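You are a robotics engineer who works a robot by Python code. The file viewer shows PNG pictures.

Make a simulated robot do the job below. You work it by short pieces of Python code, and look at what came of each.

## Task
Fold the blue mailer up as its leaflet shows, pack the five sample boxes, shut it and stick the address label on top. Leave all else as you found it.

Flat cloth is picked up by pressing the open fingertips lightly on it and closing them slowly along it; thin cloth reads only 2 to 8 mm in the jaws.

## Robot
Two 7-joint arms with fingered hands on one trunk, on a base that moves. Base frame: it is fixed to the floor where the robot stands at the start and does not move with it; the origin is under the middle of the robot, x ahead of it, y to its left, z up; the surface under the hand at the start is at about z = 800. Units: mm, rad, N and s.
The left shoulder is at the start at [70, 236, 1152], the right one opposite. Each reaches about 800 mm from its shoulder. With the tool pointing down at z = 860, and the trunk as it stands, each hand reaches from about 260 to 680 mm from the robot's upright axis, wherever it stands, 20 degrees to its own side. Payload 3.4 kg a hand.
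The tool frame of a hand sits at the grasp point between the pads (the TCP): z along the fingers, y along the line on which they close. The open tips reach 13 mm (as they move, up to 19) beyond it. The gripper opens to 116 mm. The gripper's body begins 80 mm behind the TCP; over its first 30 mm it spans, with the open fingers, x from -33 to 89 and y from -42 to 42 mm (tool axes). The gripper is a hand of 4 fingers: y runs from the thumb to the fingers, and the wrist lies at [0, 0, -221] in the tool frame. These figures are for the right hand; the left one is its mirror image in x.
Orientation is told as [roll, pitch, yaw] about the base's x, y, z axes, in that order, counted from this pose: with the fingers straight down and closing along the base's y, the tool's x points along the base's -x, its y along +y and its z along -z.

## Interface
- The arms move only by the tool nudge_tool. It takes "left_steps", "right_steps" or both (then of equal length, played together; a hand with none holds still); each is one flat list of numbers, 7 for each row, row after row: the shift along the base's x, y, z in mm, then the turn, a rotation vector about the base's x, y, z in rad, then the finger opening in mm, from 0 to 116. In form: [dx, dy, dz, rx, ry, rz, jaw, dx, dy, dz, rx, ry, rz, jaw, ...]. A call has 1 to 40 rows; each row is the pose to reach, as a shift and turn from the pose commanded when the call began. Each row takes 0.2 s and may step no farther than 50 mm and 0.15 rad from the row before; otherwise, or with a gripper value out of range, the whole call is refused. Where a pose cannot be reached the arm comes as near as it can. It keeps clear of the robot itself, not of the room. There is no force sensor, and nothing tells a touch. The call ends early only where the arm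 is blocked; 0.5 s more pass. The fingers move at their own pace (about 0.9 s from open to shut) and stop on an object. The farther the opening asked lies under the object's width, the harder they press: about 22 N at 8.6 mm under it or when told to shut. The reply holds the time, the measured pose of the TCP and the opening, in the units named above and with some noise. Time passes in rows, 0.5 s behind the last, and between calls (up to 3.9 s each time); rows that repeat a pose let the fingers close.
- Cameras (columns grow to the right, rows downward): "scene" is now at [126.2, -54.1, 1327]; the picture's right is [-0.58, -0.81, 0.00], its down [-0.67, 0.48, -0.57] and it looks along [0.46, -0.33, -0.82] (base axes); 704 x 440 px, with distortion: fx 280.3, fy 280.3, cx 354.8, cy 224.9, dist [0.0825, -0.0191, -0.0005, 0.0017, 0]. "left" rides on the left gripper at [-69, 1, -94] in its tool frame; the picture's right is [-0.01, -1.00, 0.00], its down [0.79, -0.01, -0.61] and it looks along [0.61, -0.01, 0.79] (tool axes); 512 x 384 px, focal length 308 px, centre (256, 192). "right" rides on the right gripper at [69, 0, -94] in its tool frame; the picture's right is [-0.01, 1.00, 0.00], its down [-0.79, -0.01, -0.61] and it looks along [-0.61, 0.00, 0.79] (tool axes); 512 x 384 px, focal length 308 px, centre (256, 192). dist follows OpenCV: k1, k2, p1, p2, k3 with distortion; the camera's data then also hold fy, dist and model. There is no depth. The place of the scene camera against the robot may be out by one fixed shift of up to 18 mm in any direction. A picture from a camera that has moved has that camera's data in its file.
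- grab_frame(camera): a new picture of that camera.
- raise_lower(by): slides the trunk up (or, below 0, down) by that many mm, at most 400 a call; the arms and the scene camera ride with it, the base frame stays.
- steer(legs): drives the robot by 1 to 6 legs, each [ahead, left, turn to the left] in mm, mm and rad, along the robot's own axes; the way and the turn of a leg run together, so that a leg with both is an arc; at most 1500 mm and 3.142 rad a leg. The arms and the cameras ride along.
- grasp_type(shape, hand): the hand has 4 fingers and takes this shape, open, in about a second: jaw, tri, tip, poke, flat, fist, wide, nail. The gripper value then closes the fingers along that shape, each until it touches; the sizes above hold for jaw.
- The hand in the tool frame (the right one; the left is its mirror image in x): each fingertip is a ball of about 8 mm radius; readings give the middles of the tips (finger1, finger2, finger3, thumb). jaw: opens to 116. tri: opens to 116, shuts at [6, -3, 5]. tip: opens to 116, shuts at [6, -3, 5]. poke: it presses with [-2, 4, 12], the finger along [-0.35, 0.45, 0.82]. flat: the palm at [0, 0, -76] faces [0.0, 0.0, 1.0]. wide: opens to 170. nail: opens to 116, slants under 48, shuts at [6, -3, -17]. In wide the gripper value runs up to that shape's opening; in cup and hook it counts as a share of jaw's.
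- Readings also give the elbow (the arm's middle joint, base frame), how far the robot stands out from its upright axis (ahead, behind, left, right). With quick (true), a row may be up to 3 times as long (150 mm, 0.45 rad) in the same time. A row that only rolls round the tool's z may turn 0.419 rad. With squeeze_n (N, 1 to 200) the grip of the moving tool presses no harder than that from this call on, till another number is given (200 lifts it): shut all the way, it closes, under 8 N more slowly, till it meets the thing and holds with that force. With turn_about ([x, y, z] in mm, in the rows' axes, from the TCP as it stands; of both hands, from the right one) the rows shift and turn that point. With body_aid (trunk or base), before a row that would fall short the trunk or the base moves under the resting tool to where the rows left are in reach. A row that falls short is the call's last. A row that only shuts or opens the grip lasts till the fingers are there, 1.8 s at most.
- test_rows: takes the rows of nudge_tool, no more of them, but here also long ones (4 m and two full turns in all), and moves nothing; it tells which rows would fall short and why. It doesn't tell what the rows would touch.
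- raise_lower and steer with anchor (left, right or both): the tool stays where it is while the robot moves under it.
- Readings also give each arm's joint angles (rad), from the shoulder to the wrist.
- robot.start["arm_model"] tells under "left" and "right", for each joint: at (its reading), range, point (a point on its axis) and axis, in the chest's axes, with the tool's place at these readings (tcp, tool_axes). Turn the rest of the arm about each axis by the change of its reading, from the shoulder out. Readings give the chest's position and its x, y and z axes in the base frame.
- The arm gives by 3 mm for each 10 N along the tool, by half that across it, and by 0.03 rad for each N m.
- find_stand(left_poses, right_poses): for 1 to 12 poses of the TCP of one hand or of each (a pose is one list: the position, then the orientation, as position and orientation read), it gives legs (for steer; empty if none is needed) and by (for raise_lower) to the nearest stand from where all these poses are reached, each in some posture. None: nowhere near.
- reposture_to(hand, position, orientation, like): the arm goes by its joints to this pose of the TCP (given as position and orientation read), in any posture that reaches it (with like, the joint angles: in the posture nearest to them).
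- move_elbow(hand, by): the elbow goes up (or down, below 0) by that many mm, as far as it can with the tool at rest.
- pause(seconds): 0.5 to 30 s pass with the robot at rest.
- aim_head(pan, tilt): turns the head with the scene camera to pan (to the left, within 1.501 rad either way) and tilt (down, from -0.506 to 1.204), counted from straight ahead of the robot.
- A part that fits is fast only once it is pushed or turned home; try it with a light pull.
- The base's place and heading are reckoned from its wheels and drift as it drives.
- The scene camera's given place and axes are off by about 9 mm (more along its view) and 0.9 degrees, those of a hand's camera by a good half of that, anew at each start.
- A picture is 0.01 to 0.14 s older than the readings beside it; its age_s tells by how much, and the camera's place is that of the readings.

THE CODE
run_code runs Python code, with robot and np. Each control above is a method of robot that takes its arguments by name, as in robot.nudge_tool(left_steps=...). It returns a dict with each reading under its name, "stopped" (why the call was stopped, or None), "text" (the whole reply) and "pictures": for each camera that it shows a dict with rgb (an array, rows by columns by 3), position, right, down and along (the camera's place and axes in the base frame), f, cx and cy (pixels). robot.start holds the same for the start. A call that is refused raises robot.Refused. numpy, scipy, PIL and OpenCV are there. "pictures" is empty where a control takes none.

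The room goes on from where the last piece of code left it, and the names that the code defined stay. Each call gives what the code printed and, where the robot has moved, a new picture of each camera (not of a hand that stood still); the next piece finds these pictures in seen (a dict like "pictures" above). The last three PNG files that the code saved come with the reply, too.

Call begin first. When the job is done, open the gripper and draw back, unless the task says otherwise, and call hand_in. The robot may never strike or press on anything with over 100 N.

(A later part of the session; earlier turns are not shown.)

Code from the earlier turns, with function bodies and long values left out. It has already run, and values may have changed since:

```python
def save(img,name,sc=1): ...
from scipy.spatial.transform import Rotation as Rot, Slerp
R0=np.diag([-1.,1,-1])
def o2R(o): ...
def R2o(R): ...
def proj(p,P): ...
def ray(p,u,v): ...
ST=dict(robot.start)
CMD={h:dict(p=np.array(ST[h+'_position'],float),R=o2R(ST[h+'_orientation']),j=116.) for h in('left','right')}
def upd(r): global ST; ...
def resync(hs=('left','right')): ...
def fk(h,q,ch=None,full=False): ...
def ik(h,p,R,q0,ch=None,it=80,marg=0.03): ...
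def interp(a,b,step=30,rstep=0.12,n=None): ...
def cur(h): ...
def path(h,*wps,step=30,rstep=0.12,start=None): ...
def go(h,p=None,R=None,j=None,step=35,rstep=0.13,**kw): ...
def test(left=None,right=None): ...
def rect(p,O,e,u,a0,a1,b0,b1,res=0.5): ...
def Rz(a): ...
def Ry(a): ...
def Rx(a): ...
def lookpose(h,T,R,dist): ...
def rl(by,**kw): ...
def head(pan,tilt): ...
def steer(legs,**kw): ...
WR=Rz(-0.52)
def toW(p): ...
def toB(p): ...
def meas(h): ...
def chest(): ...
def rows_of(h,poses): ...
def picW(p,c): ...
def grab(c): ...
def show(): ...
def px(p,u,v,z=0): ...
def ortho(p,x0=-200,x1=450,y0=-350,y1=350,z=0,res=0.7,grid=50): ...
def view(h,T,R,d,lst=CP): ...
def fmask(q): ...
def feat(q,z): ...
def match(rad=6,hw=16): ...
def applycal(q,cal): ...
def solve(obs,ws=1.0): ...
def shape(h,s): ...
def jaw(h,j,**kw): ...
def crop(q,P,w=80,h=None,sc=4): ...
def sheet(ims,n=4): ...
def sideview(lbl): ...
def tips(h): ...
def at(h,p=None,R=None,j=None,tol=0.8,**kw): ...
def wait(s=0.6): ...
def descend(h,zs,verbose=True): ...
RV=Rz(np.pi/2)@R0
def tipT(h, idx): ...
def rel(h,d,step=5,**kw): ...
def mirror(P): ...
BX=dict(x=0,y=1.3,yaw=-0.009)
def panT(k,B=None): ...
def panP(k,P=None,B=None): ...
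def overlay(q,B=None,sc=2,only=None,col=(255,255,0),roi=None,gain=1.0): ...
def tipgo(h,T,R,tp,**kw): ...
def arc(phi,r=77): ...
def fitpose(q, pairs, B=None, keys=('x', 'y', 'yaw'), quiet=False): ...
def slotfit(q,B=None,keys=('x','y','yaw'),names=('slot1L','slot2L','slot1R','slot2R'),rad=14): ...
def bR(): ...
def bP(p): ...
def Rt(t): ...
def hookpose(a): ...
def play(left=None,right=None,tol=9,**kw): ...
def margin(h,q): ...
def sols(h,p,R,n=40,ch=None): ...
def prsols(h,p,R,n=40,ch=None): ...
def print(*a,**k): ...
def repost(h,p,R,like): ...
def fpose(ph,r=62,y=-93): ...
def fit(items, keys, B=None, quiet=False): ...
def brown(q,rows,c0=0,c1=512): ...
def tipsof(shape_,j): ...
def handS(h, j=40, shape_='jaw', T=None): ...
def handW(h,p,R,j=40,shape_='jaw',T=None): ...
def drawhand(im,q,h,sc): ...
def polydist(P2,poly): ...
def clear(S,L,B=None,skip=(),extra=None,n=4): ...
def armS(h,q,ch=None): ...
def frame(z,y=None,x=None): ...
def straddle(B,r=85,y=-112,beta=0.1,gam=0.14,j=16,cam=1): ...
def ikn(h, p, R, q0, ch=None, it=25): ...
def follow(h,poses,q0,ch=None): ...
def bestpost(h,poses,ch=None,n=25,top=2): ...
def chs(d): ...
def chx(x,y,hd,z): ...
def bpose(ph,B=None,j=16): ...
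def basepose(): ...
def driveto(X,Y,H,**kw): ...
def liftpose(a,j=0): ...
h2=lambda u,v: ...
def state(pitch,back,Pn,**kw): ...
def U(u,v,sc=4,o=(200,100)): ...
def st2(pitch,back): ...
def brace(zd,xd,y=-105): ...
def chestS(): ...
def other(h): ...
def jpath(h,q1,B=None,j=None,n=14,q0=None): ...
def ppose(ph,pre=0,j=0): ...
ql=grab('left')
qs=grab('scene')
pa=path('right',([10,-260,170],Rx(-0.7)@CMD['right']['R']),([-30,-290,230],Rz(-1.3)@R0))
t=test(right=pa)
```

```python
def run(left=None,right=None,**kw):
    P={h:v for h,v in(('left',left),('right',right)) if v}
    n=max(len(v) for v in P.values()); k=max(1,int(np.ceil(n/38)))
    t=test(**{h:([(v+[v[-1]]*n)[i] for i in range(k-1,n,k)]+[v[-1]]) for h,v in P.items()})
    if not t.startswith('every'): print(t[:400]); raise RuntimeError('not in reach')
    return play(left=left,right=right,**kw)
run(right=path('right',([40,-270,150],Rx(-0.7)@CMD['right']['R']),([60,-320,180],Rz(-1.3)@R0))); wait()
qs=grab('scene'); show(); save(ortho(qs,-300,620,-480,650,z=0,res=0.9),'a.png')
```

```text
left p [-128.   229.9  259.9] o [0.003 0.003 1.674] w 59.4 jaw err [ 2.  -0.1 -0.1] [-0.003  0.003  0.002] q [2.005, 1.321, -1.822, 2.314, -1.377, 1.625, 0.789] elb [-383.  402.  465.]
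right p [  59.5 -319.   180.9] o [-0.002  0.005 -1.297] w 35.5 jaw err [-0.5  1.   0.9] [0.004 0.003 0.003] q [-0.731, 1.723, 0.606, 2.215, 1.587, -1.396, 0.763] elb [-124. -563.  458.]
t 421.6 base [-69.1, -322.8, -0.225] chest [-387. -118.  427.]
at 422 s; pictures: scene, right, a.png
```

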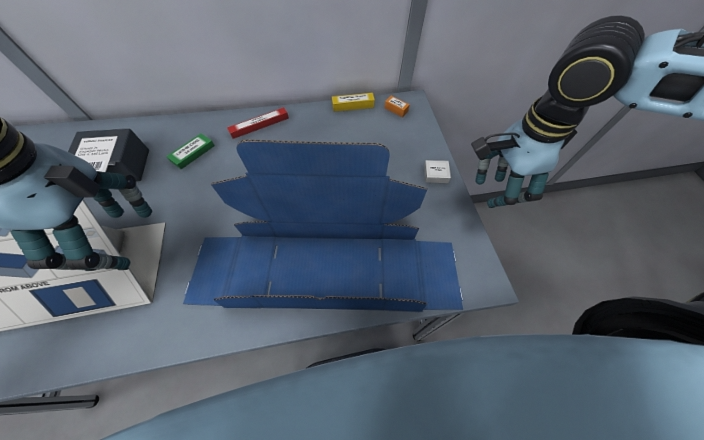

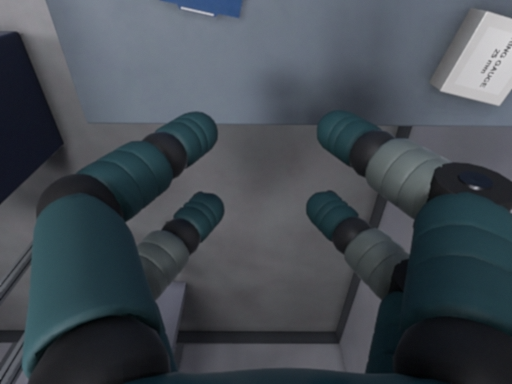

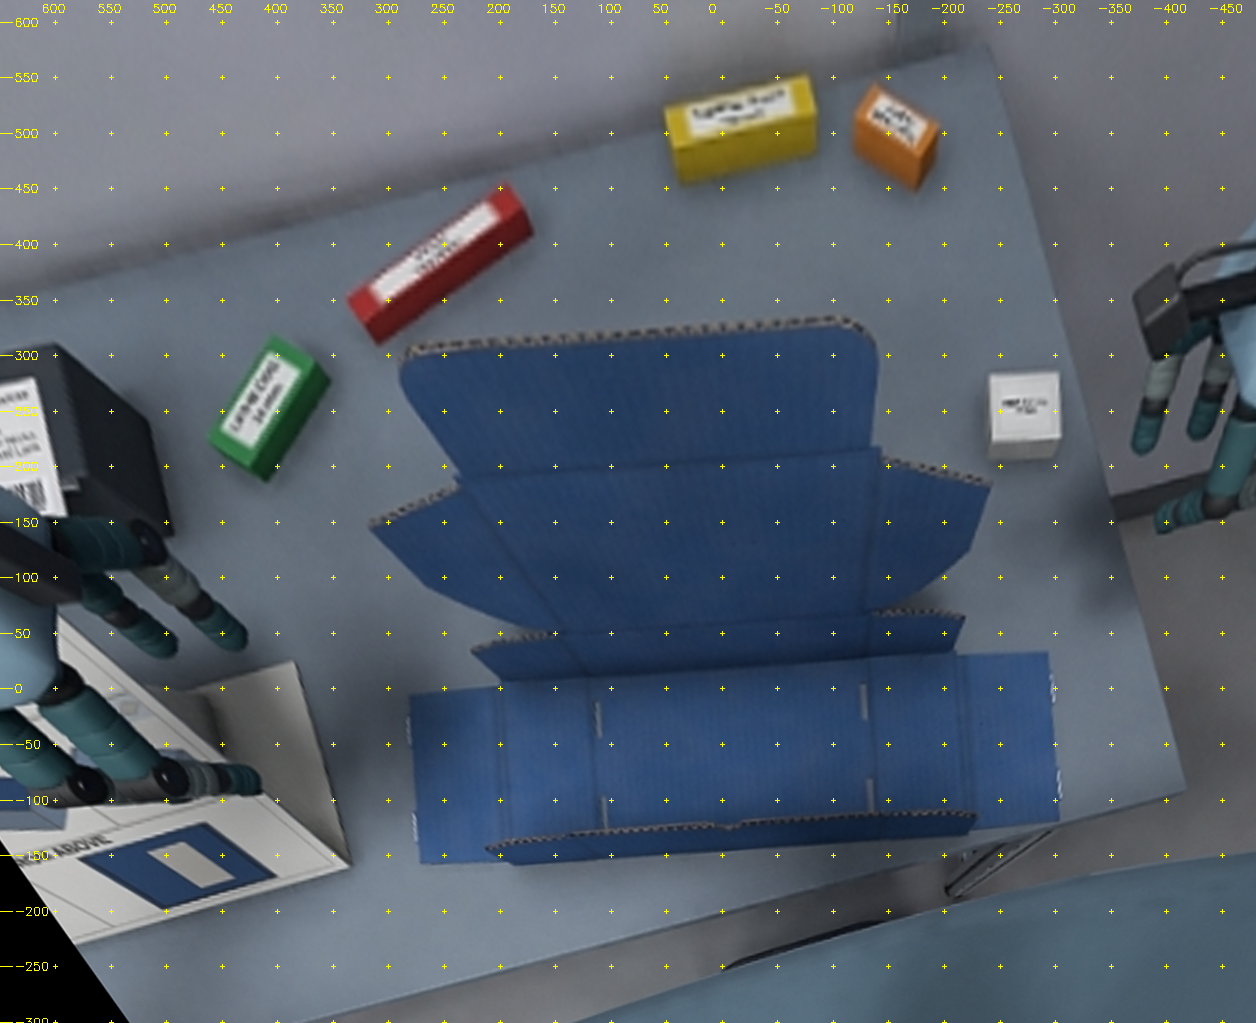

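```python
def applycal(q,cal):
    q=dict(q); M=q['M0']; Rc=WR.T@np.array(q['st']['chest axes'],float).T
    q['position']=q['p0']+M@cal[:3]+Rc@cal[6:9]
    M=M@Rot.from_rotvec(cal[3:6]).as_matrix()
    q['right'],q['down'],q['along']=M.T
    return q
qs=grab('scene')
C0=px(qs,517,302.5); print('corner',C0,px(qs,424,90))
O_=np.array([4.9,-120.4,0]); Rn=Rz(0.257); HD=0.52-0.257
WO=toB(O_); WR=WR@Rn
for h in CMD: CMD[h]['p']=Rn.T@(CMD[h]['p']-O_); CMD[h]['R']=Rn.T@CMD[h]['R']
c=Rn.T@(np.array([BX['x'],BX['y'],0])-O_); BX.update(x=c[0],y=c[1],yaw=BX['yaw']-0.257)
def basepose():
    x,y,hd=ST['robot x, y, heading']; p=toW([x,y,800]); return p[0],p[1],hd+HD
qs=grab('scene'); BX.update(slotfit(qs,names=('slot1L','slot1R')))
print(px(qs,517,302.5),px(qs,424,90),px(qs,151,303),basepose())
lb=px(qs,151,303); le=np.array([0,1.,0]); lu=np.array([0.505,0,0.863])
OBST={'leaflet':(np.c_[le,lu,np.cross(le,lu)],lb,[(0,0),(430,0),(430,305),(0,305)]),
      'table':(np.eye(3),np.array([0,0,-1.]),[(-170,-262),(527,-262),(527,1340),(-170,1340)]),
      'white':(np.eye(3),np.array([0,0,32.]),[(165,-235),(235,-235),(235,-165),(165,-165)])}
save(ortho(qs,-250,600,-320,800,z=0,res=0.9),'a.png')
```

```text
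corner [ -93.432 -416.775    0.   ] [ 575.616 -244.894    0.   ]
slot1L 0.96; slot1R 0.96; {'x': -37.9228, 'y': 120.4745, 'yaw': -0.1896} res [-0.2 -0.   0.2 -0. ]
[-170.435 -261.647    0.   ] [ 520.328 -265.47     0.   ] [-45.703 479.347   0.   ] (np.float64(-382.5777478130692), np.float64(102.67419326491833), 0.038000000000000006)
at 422 s; pictures: a.png
```

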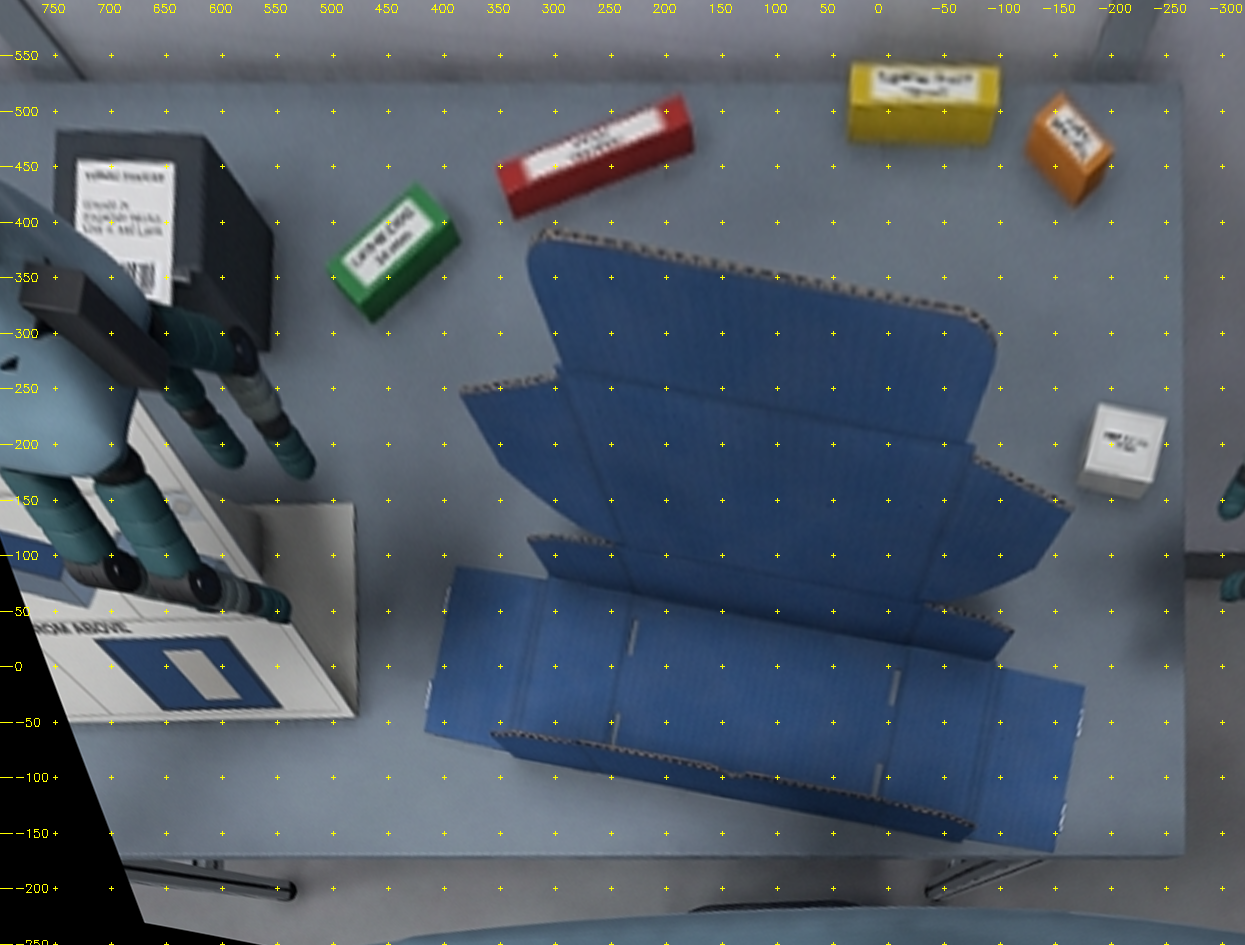

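```python
rl(50); driveto(-425,20,0.0); head(0,1.0); wait()
qs=grab('scene'); BX.update(slotfit(qs,names=('slot1L','slot1R')))
G0=panP('front',[(-82-54,35,0)])[0]+[0,0,5]
run(left=path('left',(G0+[-10,60,140],bR()@RV,36),(G0+[0,0,60],)))
at('left',G0,step=20); jaw('left',0,squeeze_n=20)
B1=dict(BX,x=-5,y=-3,yaw=0); G1=panP('front',[(-82-54,35,0)],B1)[0]+[0,0,5]
run(left=path('left',(G0+[0,0,4],),(G1+[0,0,4],RV),(G1,),step=12,rstep=0.03))
jaw('left',30,squeeze_n=200); rel('left',[0,0,60],step=20); go('left',[-100,130,170]); wait()
qs=grab('scene'); BX.update(slotfit(qs,B1,names=('slot1L','slot1R'))); show()
save(overlay(qs,sc=3,gain=1.3,roi=(170,80,550,330)),'a.png')
```

```text
base [-423.928   17.392    0.007]
slot1L 0.96; slot1R 0.95; {'x': -37.6704, 'y': 121.5, 'yaw': -0.1901} res [-0.2 -0.1  0.2  0. ]
slot1L 0.66; slot1R 0.94; {'x': -4.3858, 'y': -1.8696, 'yaw': 0.0086} res [-0.4 -0.   0.4 -0.1]
left p [-99.7 131.1 172.4] o [-0.    -0.001  1.571] w 30.7 jaw err [0.3 1.1 2.4] [0.001 0.    0.   ] q [1.574, 0.761, -1.885, 2.286, -1.778, 1.335, 1.545] elb [-139.  420.  473.]
right p [ -53.1 -303.1  230.1] o [-0.003  0.005 -1.59 ] w 35.5 jaw err [ 1.2  3.  -0.4] [-0.005  0.003  0.003] q [-0.777, 1.712, 0.654, 2.217, 1.578, -1.405, 0.764] elb [-295. -487.  501.]
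t 441.1 base [-131.1, -394.3, -0.256] chest [-419.   17.  479.]
at 441 s; pictures: scene, right, left, a.png
```

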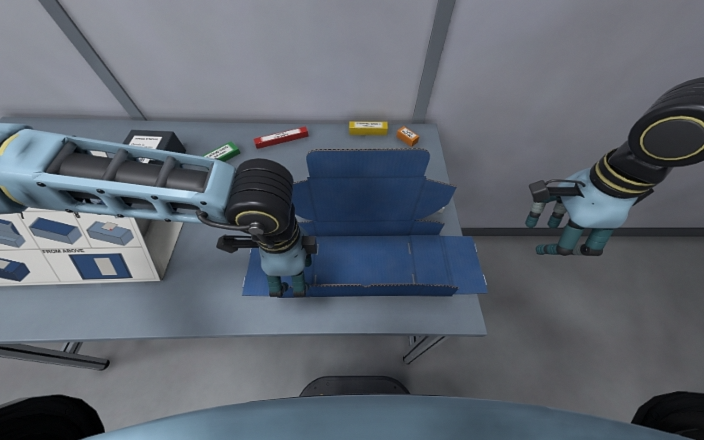

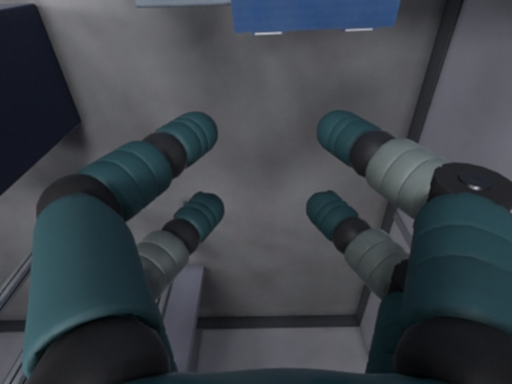

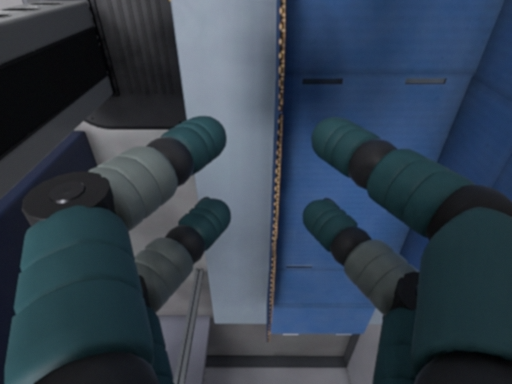

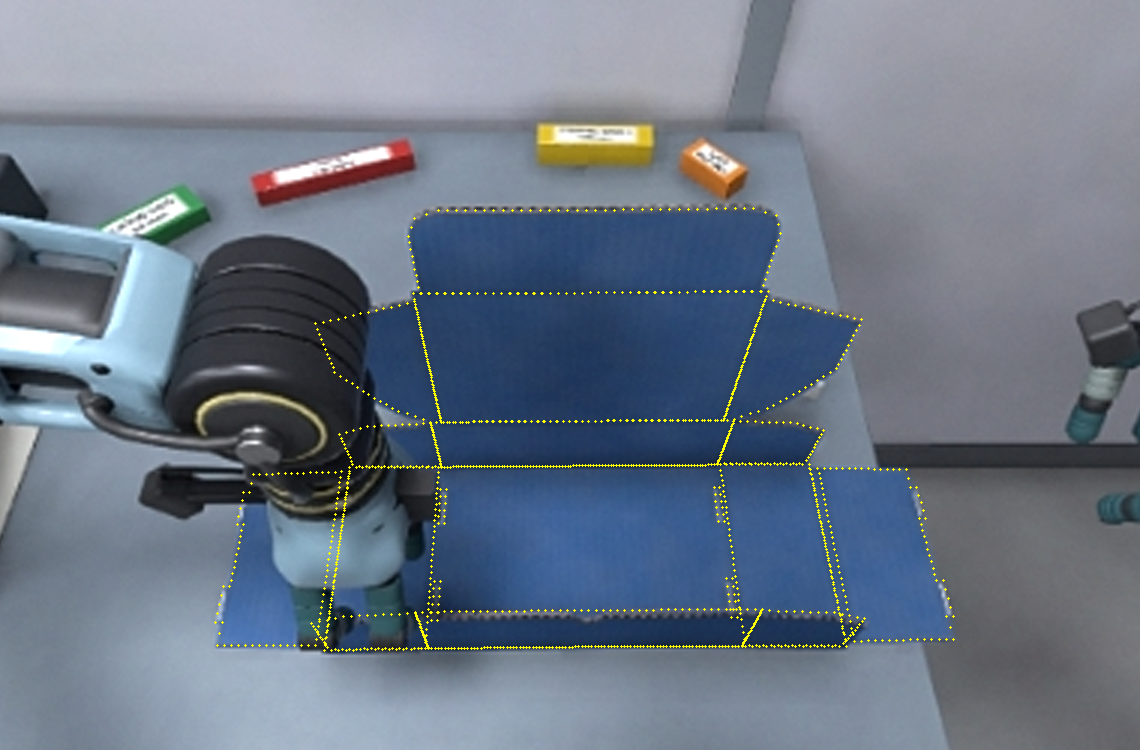

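```python
def sgn(k): return 1 if k.endswith('L') else -1
def earpose(h,k,ang,r=46,z=48,elev=90,camout=False,j=0,B=None,off=0):
    B=dict(B or BX,**{k:ang}); Rp,t=panT(k,B); s=sgn(k); fx=-1 if k[0]=='f' else 1
    er=Rp[:,1]*s; up=Rp[:,0]*fx; e=np.radians(elev)
    zt=-(np.cos(e)*er+np.sin(e)*up); cam=(np.sin(e)*er-np.cos(e)*up)*(1 if camout else -1)
    R=frame(zt,x=cam*(1 if h=='right' else -1))
    tip=Rp@np.array([fx*(82+z),s*(123+r),off])+t
    return (tip-5*zt,R,j)
def holdwall(h,y,yawR=RV,press=2.5,sq=30):
    G=panP('front',[(-82-54,y,0)])[0]+[0,0,5]
    go(h,G+[0,0,45],bR()@yawR,30); at(h,G,step=20); jaw(h,0,squeeze_n=sq); rel(h,[0,0,-press])
holdwall('left',60)
tr=[earpose('right','feR',a) for a in np.arange(0,129,5.33)]
for a in(0,60,90,128): print(a,clear(*handW('right',*earpose('right','feR',a)),dict(BX,feR=a),skip=('feR',),extra=other('right'),n=3))
w=earpose('right','feR',0,j=30)
run(right=path('right',(w[0]+[0,-20,110],w[1],30),(w[0]+[0,0,40],))); at('right',w[0],step=20)
jaw('right',0,squeeze_n=12)
run(right=tr); wait(); show()
s1=grab('scene'); l1=grab('left')
run(right=[earpose('right','feR',a) for a in np.arange(123,85,-6)]); jaw('right',30,squeeze_n=200); wait()
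l2=grab('left'); r2=grab('right')
save(sheet([overlay(l1,dict(BX,feR=128),sc=2,gain=1.4,only=['feR','front','base']),overlay(r2,dict(BX,feR=87),sc=2,gain=1.4,only=['feR','front','base'])],2),'a.png',0.75)
```

```text
0 [(18.8, 'front', 'tip0'), (38.5, 'sideR', 'tip0'), (41.1, 'stripR', 'tip1')]
60 [(18.8, 'front', 'tip0'), (37.5, 'sideR', 'tip1'), (38.3, 'base', 'tip0')]
90 [(16.8, 'front', 'tip0'), (37.5, 'base', 'tip1'), (37.5, 'sideR', 'tip2')]
128 [(-7.6, 'front', 'dist0'), (37.6, 'base', 'tip2'), (39.8, 'sideR', 'tip3')]
NOTE ['right hand out of reach, approached as far as the arm can: row 1 (row 1: joint 1, 2 at its end (1 is at the shoulder); short by 12.0 mm and 0.0 rad)']
STOPPED: None [('right', array([-0.5,  3.5, 34.4]))]
Traceback (most recent call last):
  File "code68", line 17, in <module>
    run(right=path('right',(w[0]+[0,-20,110],w[1],30),(w[0]+[0,0,40],))); at('right',w[0],step=20)
                                                                          ~~^^^^^^^^^^^^^^^^^^^^^^
  File "code19", line 6, in at
    ok=go(h,p,R,j,**kw)
  File "code4", line 94, in go
    return play(**{h:path(h,(p,R,j),step=step,rstep=rstep)},**kw)
  File "code29", line 21, in play
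    raise RuntimeError('move fell short')
RuntimeError: move fell short
at 449 s; pictures: scene, right, left
```

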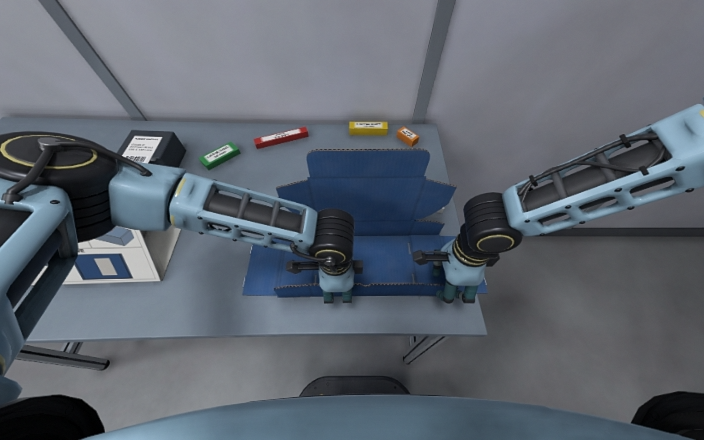

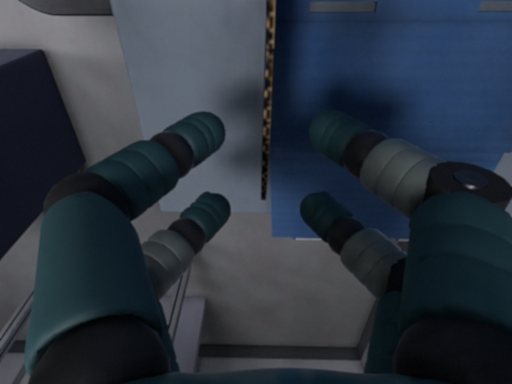

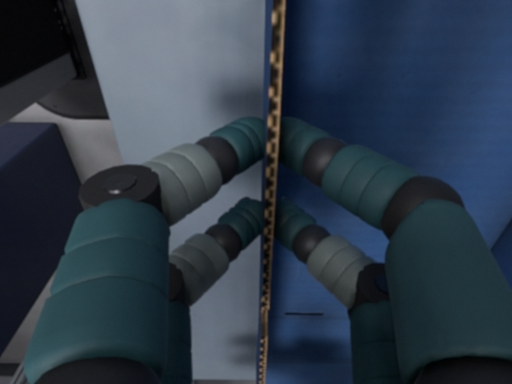

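```python
show()
def earpose(h,k,ang,r=48,z=50,elev=90,camout=False,j=0,B=None,off=0,lean=0):
    B=dict(B or BX,**{k:ang}); Rp,t=panT(k,B); s=sgn(k); fx=-1 if k[0]=='f' else 1
    er=Rp[:,1]*s; up=Rp[:,0]*fx; n=Rp[:,2]; e=np.radians(elev)
    zt=-(np.cos(e)*er+np.sin(e)*up); cam=(np.sin(e)*er-np.cos(e)*up)*(1 if camout else -1)
    zt=zt*np.cos(np.radians(lean))+n*np.sin(np.radians(lean))
    R=frame(zt,x=cam*(1 if h=='right' else -1))
    tip=Rp@np.array([fx*(82+z),s*(123+r),off])+t
    return (tip-5*zt,R,j)
fe=lambda a,j=0,h='right',k='feR':earpose(h,k,a,j=j,lean=np.interp(a,[60,128],[0,20]))
for a in(90,128): print(a,clear(*handW('right',*fe(a)),dict(BX,feR=a),skip=('feR',),extra=other('right'),n=3))
tr=[fe(a) for a in np.arange(0,129,16)]
for m,Q in bestpost('right',tr,top=4): print(round(m,2),Q[0].round(2),Q[-1].round(2))
```

```text
left p [-85.4  57.1  58.6] o [0.001 0.004 1.578] w 0.0 jaw err [ 0.6 -0.4  0.6] [-0.004  0.001 -0.001] q [1.339, 0.391, -1.988, 1.892, -1.963, 1.173, 1.627] elb [-100.  338.  407.]
right p [ -84.5 -168.1   88.9] o [-0.022 -0.003 -1.563] w 31.1 jaw err [0. 0. 0.] [0. 0. 0.] q [-1.175, 2.552, 0.501, 2.169, 1.393, -0.707, 1.464] elb [-125. -355.  545.]
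t 448.8 base [-131.1, -394.3, -0.256] chest [-420.   17.  478.]
90 [(18.8, 'front', 'dist0'), (38.2, 'sideR', 'tip2'), (38.5, 'base', 'tip2')]
128 [(3.2, 'front', 'dist0'), (25.5, 'wingR', 'wrist'), (25.9, 'tuck', 'wrist')]
0.42 [ 1.06  0.99 -1.71  2.09  1.04 -1.25  1.2 ] [ 1.2   0.76 -1.79  1.72  1.6  -1.06 -1.34]
0.08 [-0.2  -0.24 -0.03  2.09 -0.25 -1.9  -0.1 ] [ 0.31  0.44 -0.6   1.72  0.91 -1.74 -1.57]
-1.49 [ 0.44  0.91 -1.02  2.09 -2.29  1.52 -2.14] [ 1.25  0.75 -1.85  1.72 -1.51  1.03 -3.  ]
-1.49 [ 1.16  0.98 -1.82  2.09 -2.07  1.2  -1.91] [ 1.25  0.75 -1.85  1.72 -1.51  1.03 -3.  ]
at 449 s; pictures: none, as the robot has not moved
```

```python
run(right=path('right',([-70,-190,150],),([-10,-330,200],)))
def repo(h,p,R,q0,minc=8,force=False):
    q,e=ikn(h,np.array(p,float),R,q0); c=jpath(h,q); print(q.round(2),round(e,4),c[:2])
    if e<4e-3 and (c[0][0][0]>minc or force): repost(h,p,R,q); return True
    raise RuntimeError('no clear way')
print(ST['right_joint angles'])
repo('right',[-10,-330,170],CMD['right']['R'],[1.06,0.99,-1.71,2.09,1.04,-1.25,1.2]); show()
```

```text
[-0.689, 2.04, 0.333, 1.972, 1.785, -1.082, 0.576]
[ 1.31  1.35 -1.55  1.94  1.44 -1.39  0.6 ] 0.0 [((103.4, 'wingR', 'cam'), np.float64(1.0), array([ -10., -330.,  170.])), ((113.5, 'wingR', 'cam'), np.float64(0.92), array([ -20., -339.,  165.]))]
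left p [-85.3  57.1  58.5] o [-0.001  0.003  1.581] w 0.0 jaw err [ 0.7 -0.3  0.5] [-0.003 -0.001  0.002] q [1.344, 0.394, -1.984, 1.897, -1.96, 1.176, 1.627] elb [-100.  338.  406.]
right p [ -10.4 -331.1  170. ] o [-0.024 -0.006 -1.562] w 31.1 jaw err [0. 0. 0.] [0. 0. 0.] q [1.199, 1.349, -1.428, 1.955, 1.421, -1.421, 0.607] elb [-269. -475.  447.]
t 454.4 base [-131.1, -394.3, -0.256] chest [-420.   17.  477.]
at 454 s; pictures: scene, right
```

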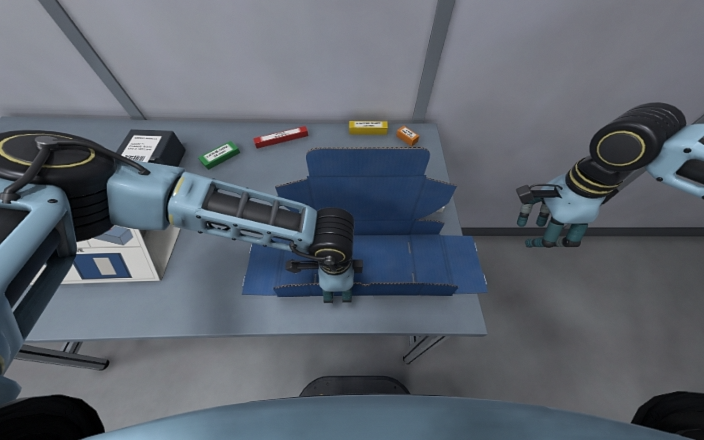

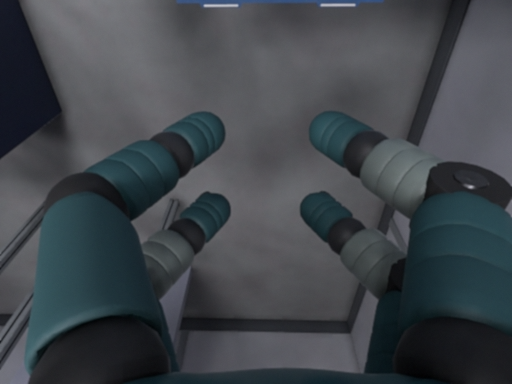

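```python
w=fe(0,30)
run(right=path('right',(w[0]+[0,-20,70],w[1],30),(w[0]+[0,0,40],))); at('right',w[0],step=20)
jaw('right',0,squeeze_n=12)
run(right=[fe(a) for a in np.linspace(0,128,25)]); wait(); show()
s1=grab('scene'); l1=grab('left')
run(right=[fe(a) for a in np.arange(123,85,-6)]); jaw('right',30,squeeze_n=200); wait()
l2=grab('left'); r2=grab('right')
save(sheet([overlay(l1,dict(BX,feR=128),sc=2,gain=1.4,only=['feR','front','base']),overlay(r2,dict(BX,feR=87),sc=2,gain=1.4,only=['feR','front','base'])],2),'a.png',0.75)
```

```text
left p [-85.   58.3  58.7] o [-0.001  0.006  1.577] w 0.0 jaw err [0.9 0.9 0.7] [-0.006 -0.001 -0.002] q [1.344, 0.394, -1.984, 1.901, -1.96, 1.178, 1.627] elb [-102.  335.  406.]
right p [-44.7 -95.6  54.3] o [0.359 0.016 0.674] w 0.0 jaw err [ 1.   1.4 -1.2] [-0.002  0.001  0.002] q [1.161, 0.763, -1.731, 1.726, 1.564, -1.094, -1.333] elb [-154. -383.  383.]
t 466.1 base [-131.1, -394.3, -0.256] chest [-419.   18.  476.]
at 470 s; pictures: scene, right, a.png
```

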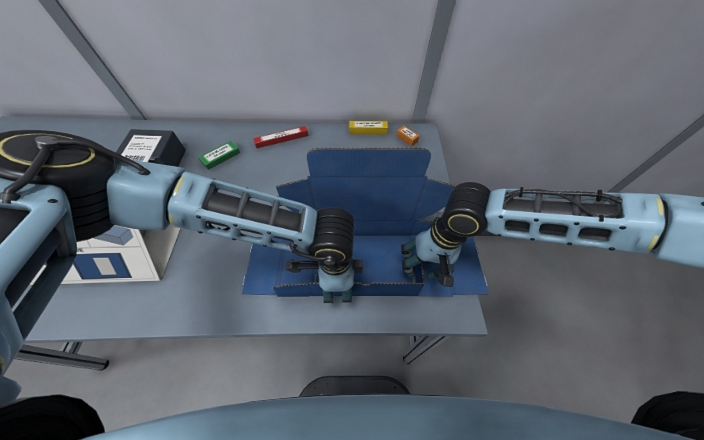

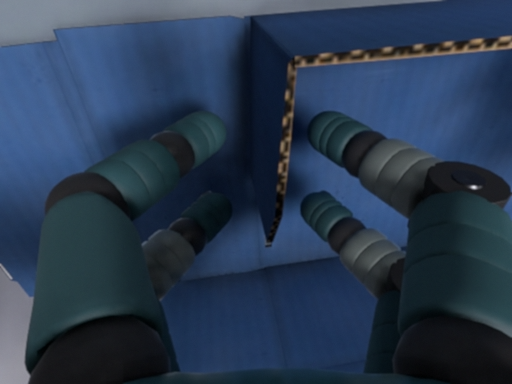

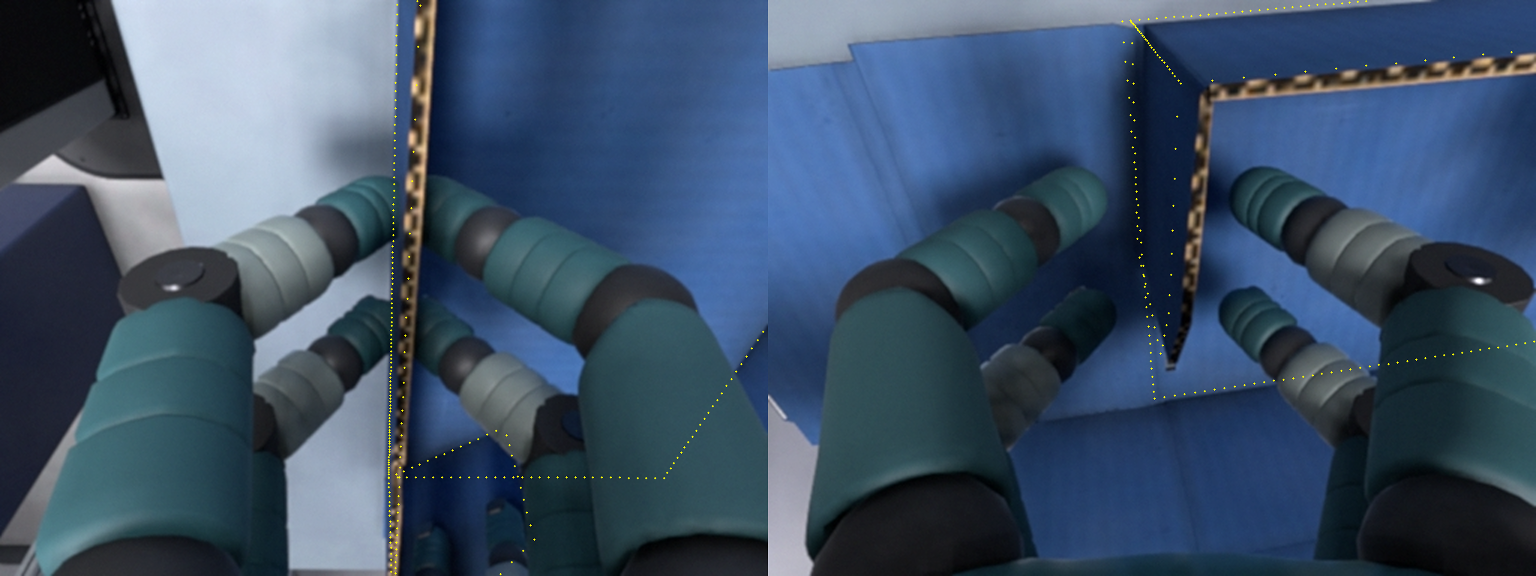

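```python
print(px(r2,293,62,76.5),px(r2,269,244,60.5),px(r2,251,17,1.5),px(r2,500,42,78.5))
a,b=px(r2,293,62,76.5),px(r2,269,244,60.5); print('ear',90+np.degrees(np.arctan2(b[1]-a[1],b[0]-a[0])-BX['yaw']))
rel('right',[0,0,75],step=20); go('right',[-60,-200,150]); wait()
qs=grab('scene'); BX.update(slotfit(qs,names=('slot1L','slot1R'))); BX['feR']=86
def be(a,j=0,h='right',k='beR'): return earpose(h,k,a,r=np.interp(a,[0,128],[50,50]),z=52,elev=np.interp(a,[0,128],[60,60]),camout=True,j=j,lean=np.interp(a,[60,128],[0,20]))
for a in(0,30,60,90,110,128): print(a,clear(*handW('right',*be(a)),dict(BX,beR=a),skip=('beR',),extra=other('right'),n=3))
tr=[be(a) for a in np.arange(0,129,16)]
m,Q=follow('right',path('right',be(0))+tr,ST['right_joint angles']); print(m,Q[-9].round(2),Q[-1].round(2))
```

```text
[ -81.637 -120.635   76.5  ] [  -2.916 -125.926   60.5  ] [ -83.695 -121.449    1.5  ] [-82.498 -66.985  78.5  ]
ear 85.66214403611686
slot1L 0.32; slot1R 0.96; 0 [(1.6, 'wingR', 'box'), (25.1, 'back', 'tip2'), (32.7, 'sideR', 'tip0')]
30 [(13.4, 'wingR', 'palm'), (25.1, 'back', 'tip1'), (31.3, 'sideR', 'tip0')]
60 [(-0.7, 'feR', 'prox0'), (25.1, 'back', 'tip2'), (26.4, 'wingR', 'dist2')]
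90 [(7.7, 'feR', 'tip3'), (10.1, 'front', 'cam'), (24.5, 'back', 'tip2')]
110 [(-7.0, 'feR', 'dist3'), (2.5, 'front', 'cam'), (20.4, 'back', 'tip1')]
128 [(-1.8, 'front', 'cam'), (1.7, 'feR', 'prox3'), (13.5, 'back', 'tip1')]
0.09765614720944038 [ 1.03  0.87 -1.51  1.37  1.83 -0.91 -2.9 ] [ 0.52  0.67 -1.28  1.94  0.04 -1.28  0.32]
at 473 s; pictures: scene, right
```

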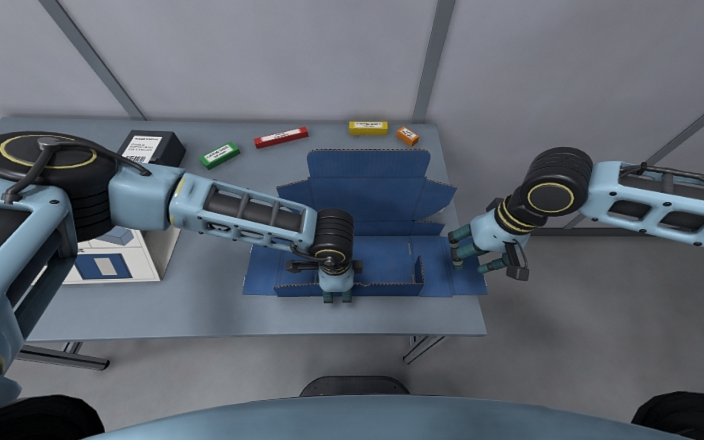

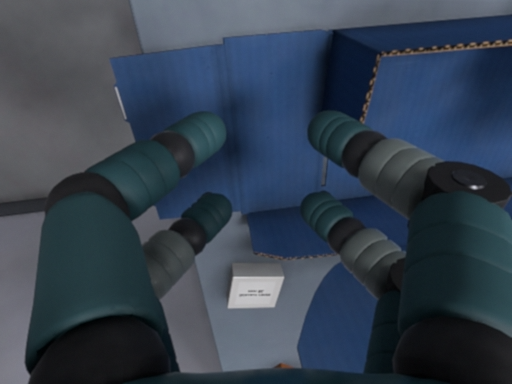

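```python
BX.update(y=-0.5)
import itertools
oth=other('right')
for a in(0,20,40,60,80,95,110,128):
    res_=[]
    for r,z,el,ln in itertools.product((40,45,50),(52,),(55,62,68,74,80),(-20,-10,0,10,20)):
        w=earpose('right','beR',a,r=r,z=z,elev=el,camout=True,j=6,lean=ln)
        c=clear(*handW('right',*w),dict(BX,beR=a),skip=('beR','leaflet','table','feL','beL','wingL','sideL','stripL','innerL','innerR','stripR'),extra=oth,n=1)[0]; res_.append((c,r,z,el,ln))
    res_.sort(key=lambda v:-v[0][0]); print(a,res_[:4])
```

```text
0 [((15.4, 'wingR', 'palm'), 50, 52, 55, -20), ((15.0, 'wingR', 'palm'), 50, 52, 55, 20), ((14.5, 'wingR', 'palm'), 50, 52, 55, -10), ((13.9, 'wingR', 'palm'), 50, 52, 55, 10)]
20 [((19.4, 'wingR', 'prox2'), 50, 52, 55, -10), ((18.6, 'wingR', 'prox2'), 50, 52, 55, -20), ((18.2, 'wingR', 'palm'), 50, 52, 55, 0), ((16.6, 'wingR', 'palm'), 50, 52, 55, 20)]
40 [((24.5, 'wingR', 'dist2'), 50, 52, 55, 10), ((23.6, 'wingR', 'box'), 50, 52, 55, 20), ((23.5, 'wingR', 'dist2'), 50, 52, 55, 0), ((20.9, 'back', 'tip2'), 45, 52, 55, 10)]
60 [((11.6, 'feR', 'dist0'), 50, 52, 68, 20), ((11.2, 'feR', 'dist0'), 40, 52, 62, 20), ((11.1, 'feR', 'dist0'), 50, 52, 62, 20), ((11.0, 'feR', 'dist0'), 50, 52, 55, 20)]
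80 [((13.9, 'back', 'tip1'), 40, 52, 74, 0), ((13.8, 'back', 'tip1'), 40, 52, 68, -10), ((13.6, 'feR', 'dist0'), 40, 52, 68, 0), ((13.4, 'back', 'tip1'), 40, 52, 74, -10)]
95 [((13.4, 'back', 'tip1'), 40, 52, 68, 20), ((12.7, 'back', 'tip1'), 40, 52, 68, 10), ((12.4, 'back', 'tip1'), 40, 52, 74, 20), ((12.0, 'front', 'cam'), 40, 52, 62, 20)]
110 [((6.1, 'feR', 'dist3'), 45, 52, 74, -10), ((6.1, 'feR', 'dist3'), 50, 52, 80, -10), ((5.6, 'lid', 'prox1'), 40, 52, 80, 10), ((5.6, 'feR', 'dist3'), 40, 52, 80, 20)]
128 [((6.7, 'feR', 'prox3'), 50, 52, 62, 10), ((6.7, 'feR', 'prox3'), 50, 52, 68, 10), ((4.7, 'feR', 'prox3'), 45, 52, 62, 10), ((4.4, 'lid', 'prox1'), 45, 52, 68, 10)]
at 473 s; pictures: none, as the robot has not moved
```

```python
def be(a,j=4,h='right',k='beR'):
    A=[0,40,60,80,95,110,128]; f=lambda v:np.interp(a,A,v)
    return earpose(h,k,a,r=f([48,48,46,43,42,45,49]),z=52,elev=f([55,60,66,72,72,74,68]),camout=True,j=j,lean=f([0,10,14,6,4,2,10]))
w=be(0,30); pre=(w[0]-w[1][:,2]*70,w[1],30)
run(right=path('right',([-20,-230,150],),pre)); at('right',pre[0]); wait()
r0=grab('right'); save(overlay(r0,sc=2,gain=1.4,only=['beR','back','wingR','base']),'a.png'); show()
print(test(right=path('right',w)+[be(a) for a in np.linspace(0,130,26)])[:300])
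```

```text
left p [-85.1  58.2  58.6] o [-0.002  0.004  1.579] w 0.0 jaw err [0.9 0.8 0.6] [-0.004 -0.002 -0.   ] q [1.346, 0.396, -1.984, 1.901, -1.96, 1.18, 1.628] elb [-100.  337.  404.]
right p [  75.8 -213.1  115.2] o [-0.049 -0.608  1.607] w 30.1 jaw err [1.3 0.7 0.4] [-0.002  0.003 -0.   ] q [1.136, 1.035, -1.525, 1.45, 2.023, -0.998, -3.009] elb [-201. -440.  409.]
t 478.5 base [-131.1, -394.3, -0.256] chest [-421.   17.  475.]
every row is in reach
right fingertips at the last pose, as now bent (base frame): [[295.0, -591.0, 849.0], [315.0, -619.0, 864.0], [281.0, -647.0, 857.0], [261.0, -619.0, 840.0]]
at 478 s; pictures: scene, right, a.png
```

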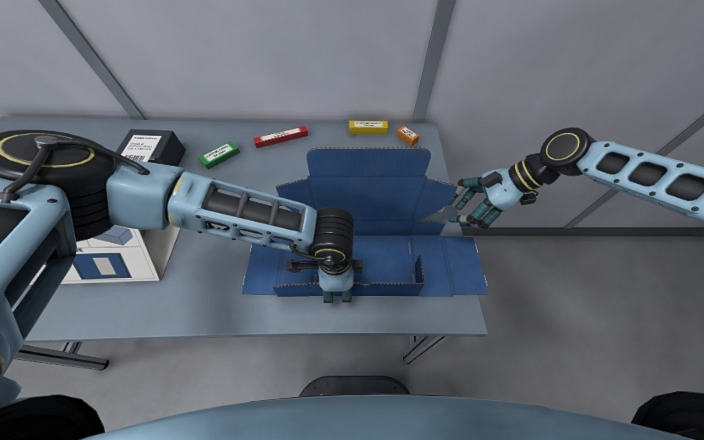

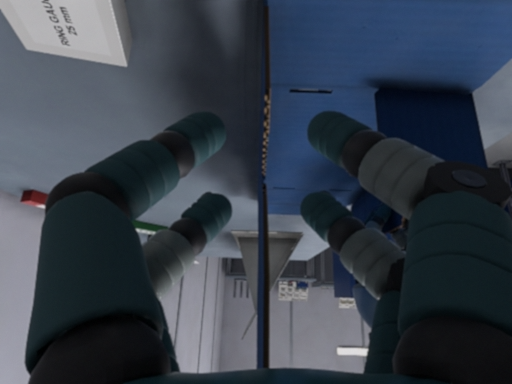

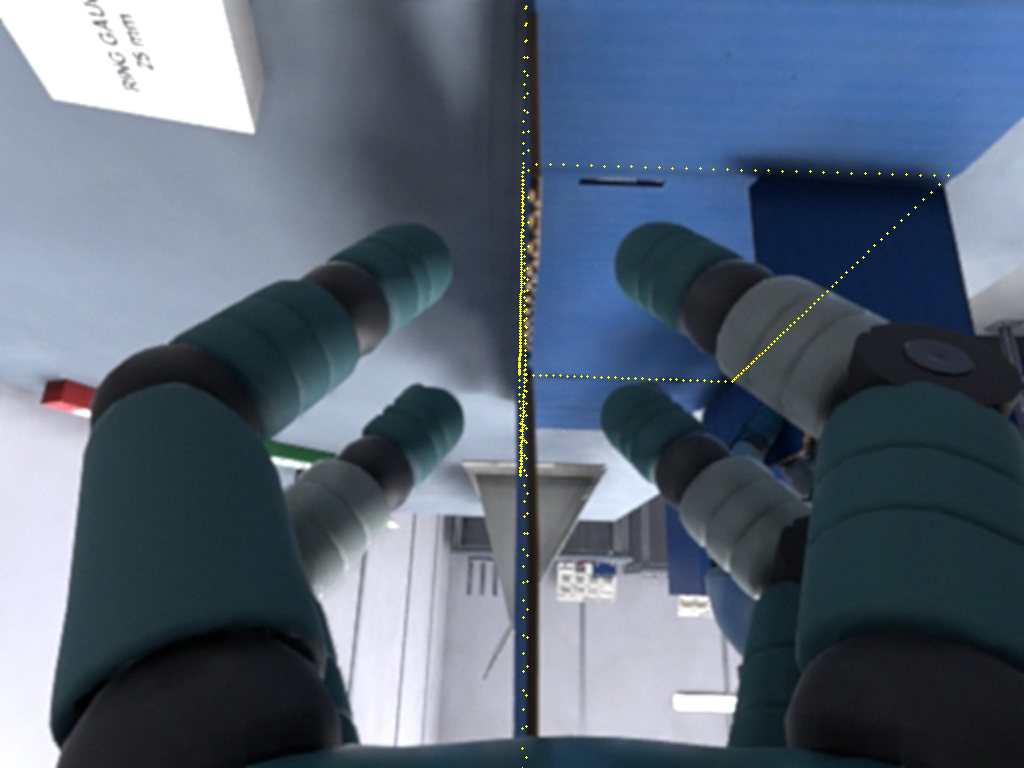

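```python
BXe=dict(BX); BX.update(x=BX['x']-1.5,y=BX['y']+1)
go('right',*be(0,30),step=15); jaw('right',4)
run(right=[be(a) for a in np.linspace(0,132,27)]); wait(); show()
r1=grab('right'); s1=grab('scene')
run(right=[be(a,j=4+max(0,(110-a))*0.7) for a in np.arange(127,85,-6)]); wait()
r2=grab('right'); BX.update(BXe)
save(sheet([overlay(r1,dict(BX,beR=132),sc=2,gain=1.4,only=['beR','back','base']),overlay(r2,dict(BX,beR=87),sc=2,gain=1.4,only=['beR','back','base'])],2),'a.png',0.75)
```

```text
left p [-85.1  58.4  58.5] o [0.    0.004 1.576] w 0.0 jaw err [0.8 0.9 0.5] [-0.004 -0.    -0.003] q [1.344, 0.394, -1.984, 1.899, -1.96, 1.178, 1.628] elb [-100.  337.  404.]
right p [ 36.5 -87.1  56.9] o [ 0.208 -0.411 -0.733] w 5.3 jaw err [0.4 1.7 0.6] [0.005 0.003 0.004] q [0.894, 0.586, -1.539, 1.845, 0.464, -1.412, 0.506] elb [-160. -345.  325.]
t 488.3 base [-131.1, -394.3, -0.256] chest [-420.   17.  474.]
at 491 s; pictures: scene, right, a.png
```

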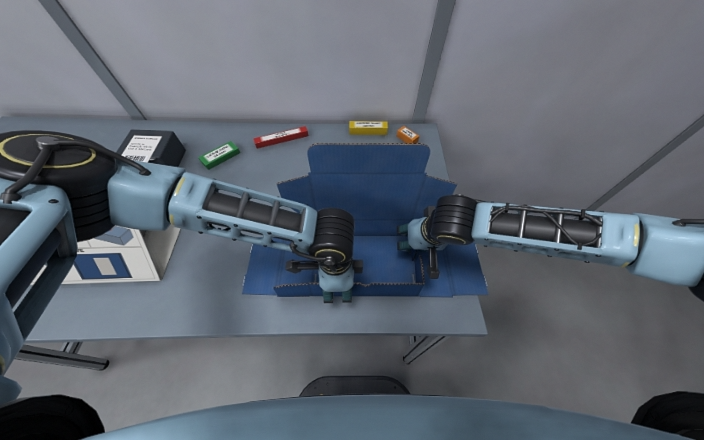

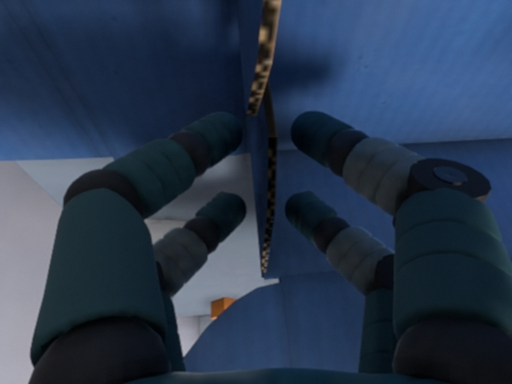

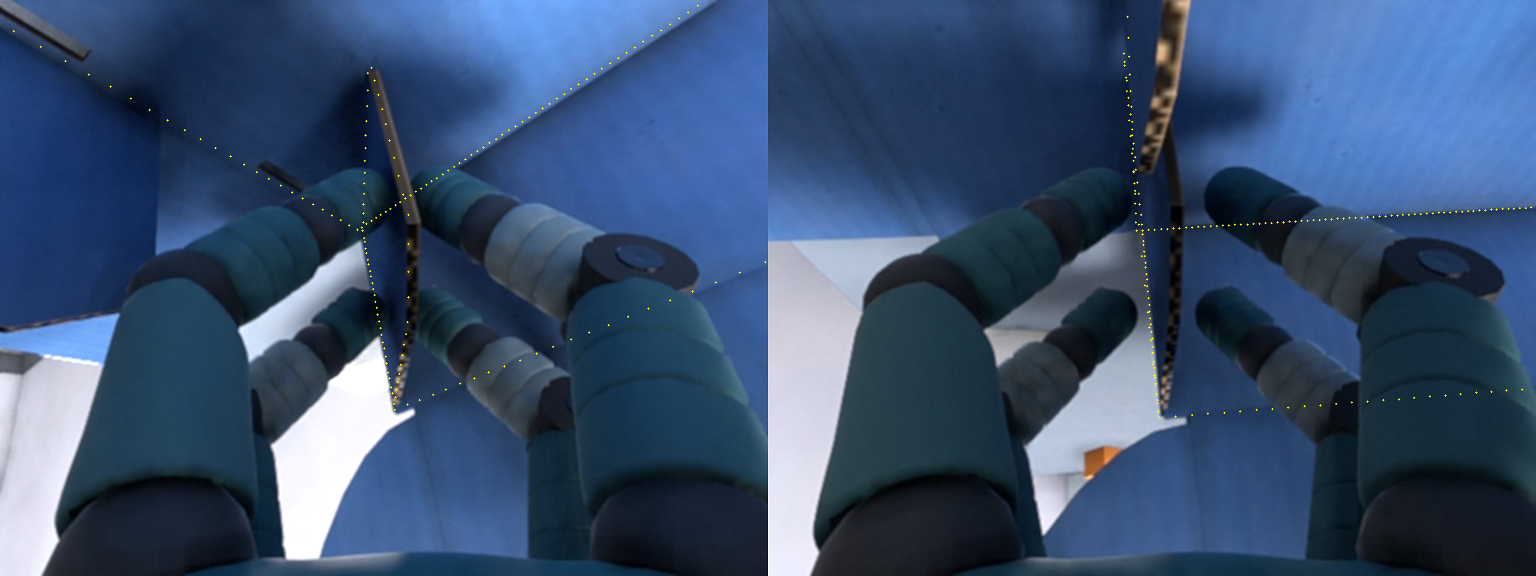

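```python
BX['beR']=90
jaw('right',26); rel('right',-CMD['right']['R'][:,2]*75,step=15)
jaw('left',30,squeeze_n=200); rel('left',[0,0,60],step=20)
run(left=path('left',([-70,250,190],)),right=path('right',([-70,-170,170],Rz(0.8)@R0),([-80,-170,170],RV)))
wait(); qs=grab('scene'); BX.update(slotfit(qs,names=('slot1L','slot1R'))); show()
save(overlay(qs,sc=4,gain=1.3,roi=(220,120,520,320)),'a.png')
feL=lambda a,j=0:earpose('left','feL',a,j=j,lean=np.interp(a,[60,128],[0,20]))
for nm,tr in(('fe',[feL(a) for a in np.arange(0,129,16)]),('be',[be(a,h='left',k='beL') for a in np.arange(0,129,16)])):
    for m,Q in bestpost('left',tr,top=2): print(nm,round(m,2),Q[0].round(2),Q[-1].round(2),min(clear(*armS('left',q),n=1)[0] for q in Q))
```

```text
slot1L 0.95; slot1R 0.89; {'x': -4.5114, 'y': -1.7453, 'yaw': 0.0025} res [-0.4 -0.   0.4 -0. ]
left p [-70.5 252.  190.6] o [-0.001  0.002  1.579] w 31.6 jaw err [-0.5  2.   0.6] [-0.002 -0.001 -0.   ] q [1.641, 1.222, -1.887, 2.307, -1.724, 1.367, 1.1] elb [-234.  502.  477.]
right p [ -79.5 -167.9  169.8] o [0.004 0.004 1.57 ] w 26.1 jaw err [ 0.5  2.1 -0.2] [-0.004  0.004 -0.001] q [1.332, 1.082, -1.639, 2.306, 1.302, -1.447, -1.892] elb [-202. -447.  439.]
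t 500.0 base [-131.1, -394.3, -0.256] chest [-420.   18.  477.]
fe 0.31 [ 1.56  0.68 -2.25  2.06  1.21 -0.98  1.48] [ 1.37  0.58 -2.01  1.68  1.72 -0.92 -1.26] (70.3, 'wingL', 'forearm')
fe 0.26 [ 0.22  0.61 -0.77  2.06  0.61 -1.75  0.9 ] [ 0.74  0.6  -1.2   1.68  1.25 -1.4  -1.3 ] (68.8, 'wingL', 'forearm')
be 0.15 [ 0.65  0.71 -0.94  1.36  1.52 -1.11 -2.86] [ 0.39  0.32 -0.98  1.77  0.07 -1.54  0.04] (95.1, 'tuck', 'forearm')
be 0.06 [ 0.4   0.44 -0.4   1.36  1.12 -1.42 -2.94] [ 0.06 -0.02 -0.58  1.77 -0.31 -1.49 -0.39] (95.7, 'wingL', 'forearm')
at 500 s; pictures: scene, right, left, a.png
```

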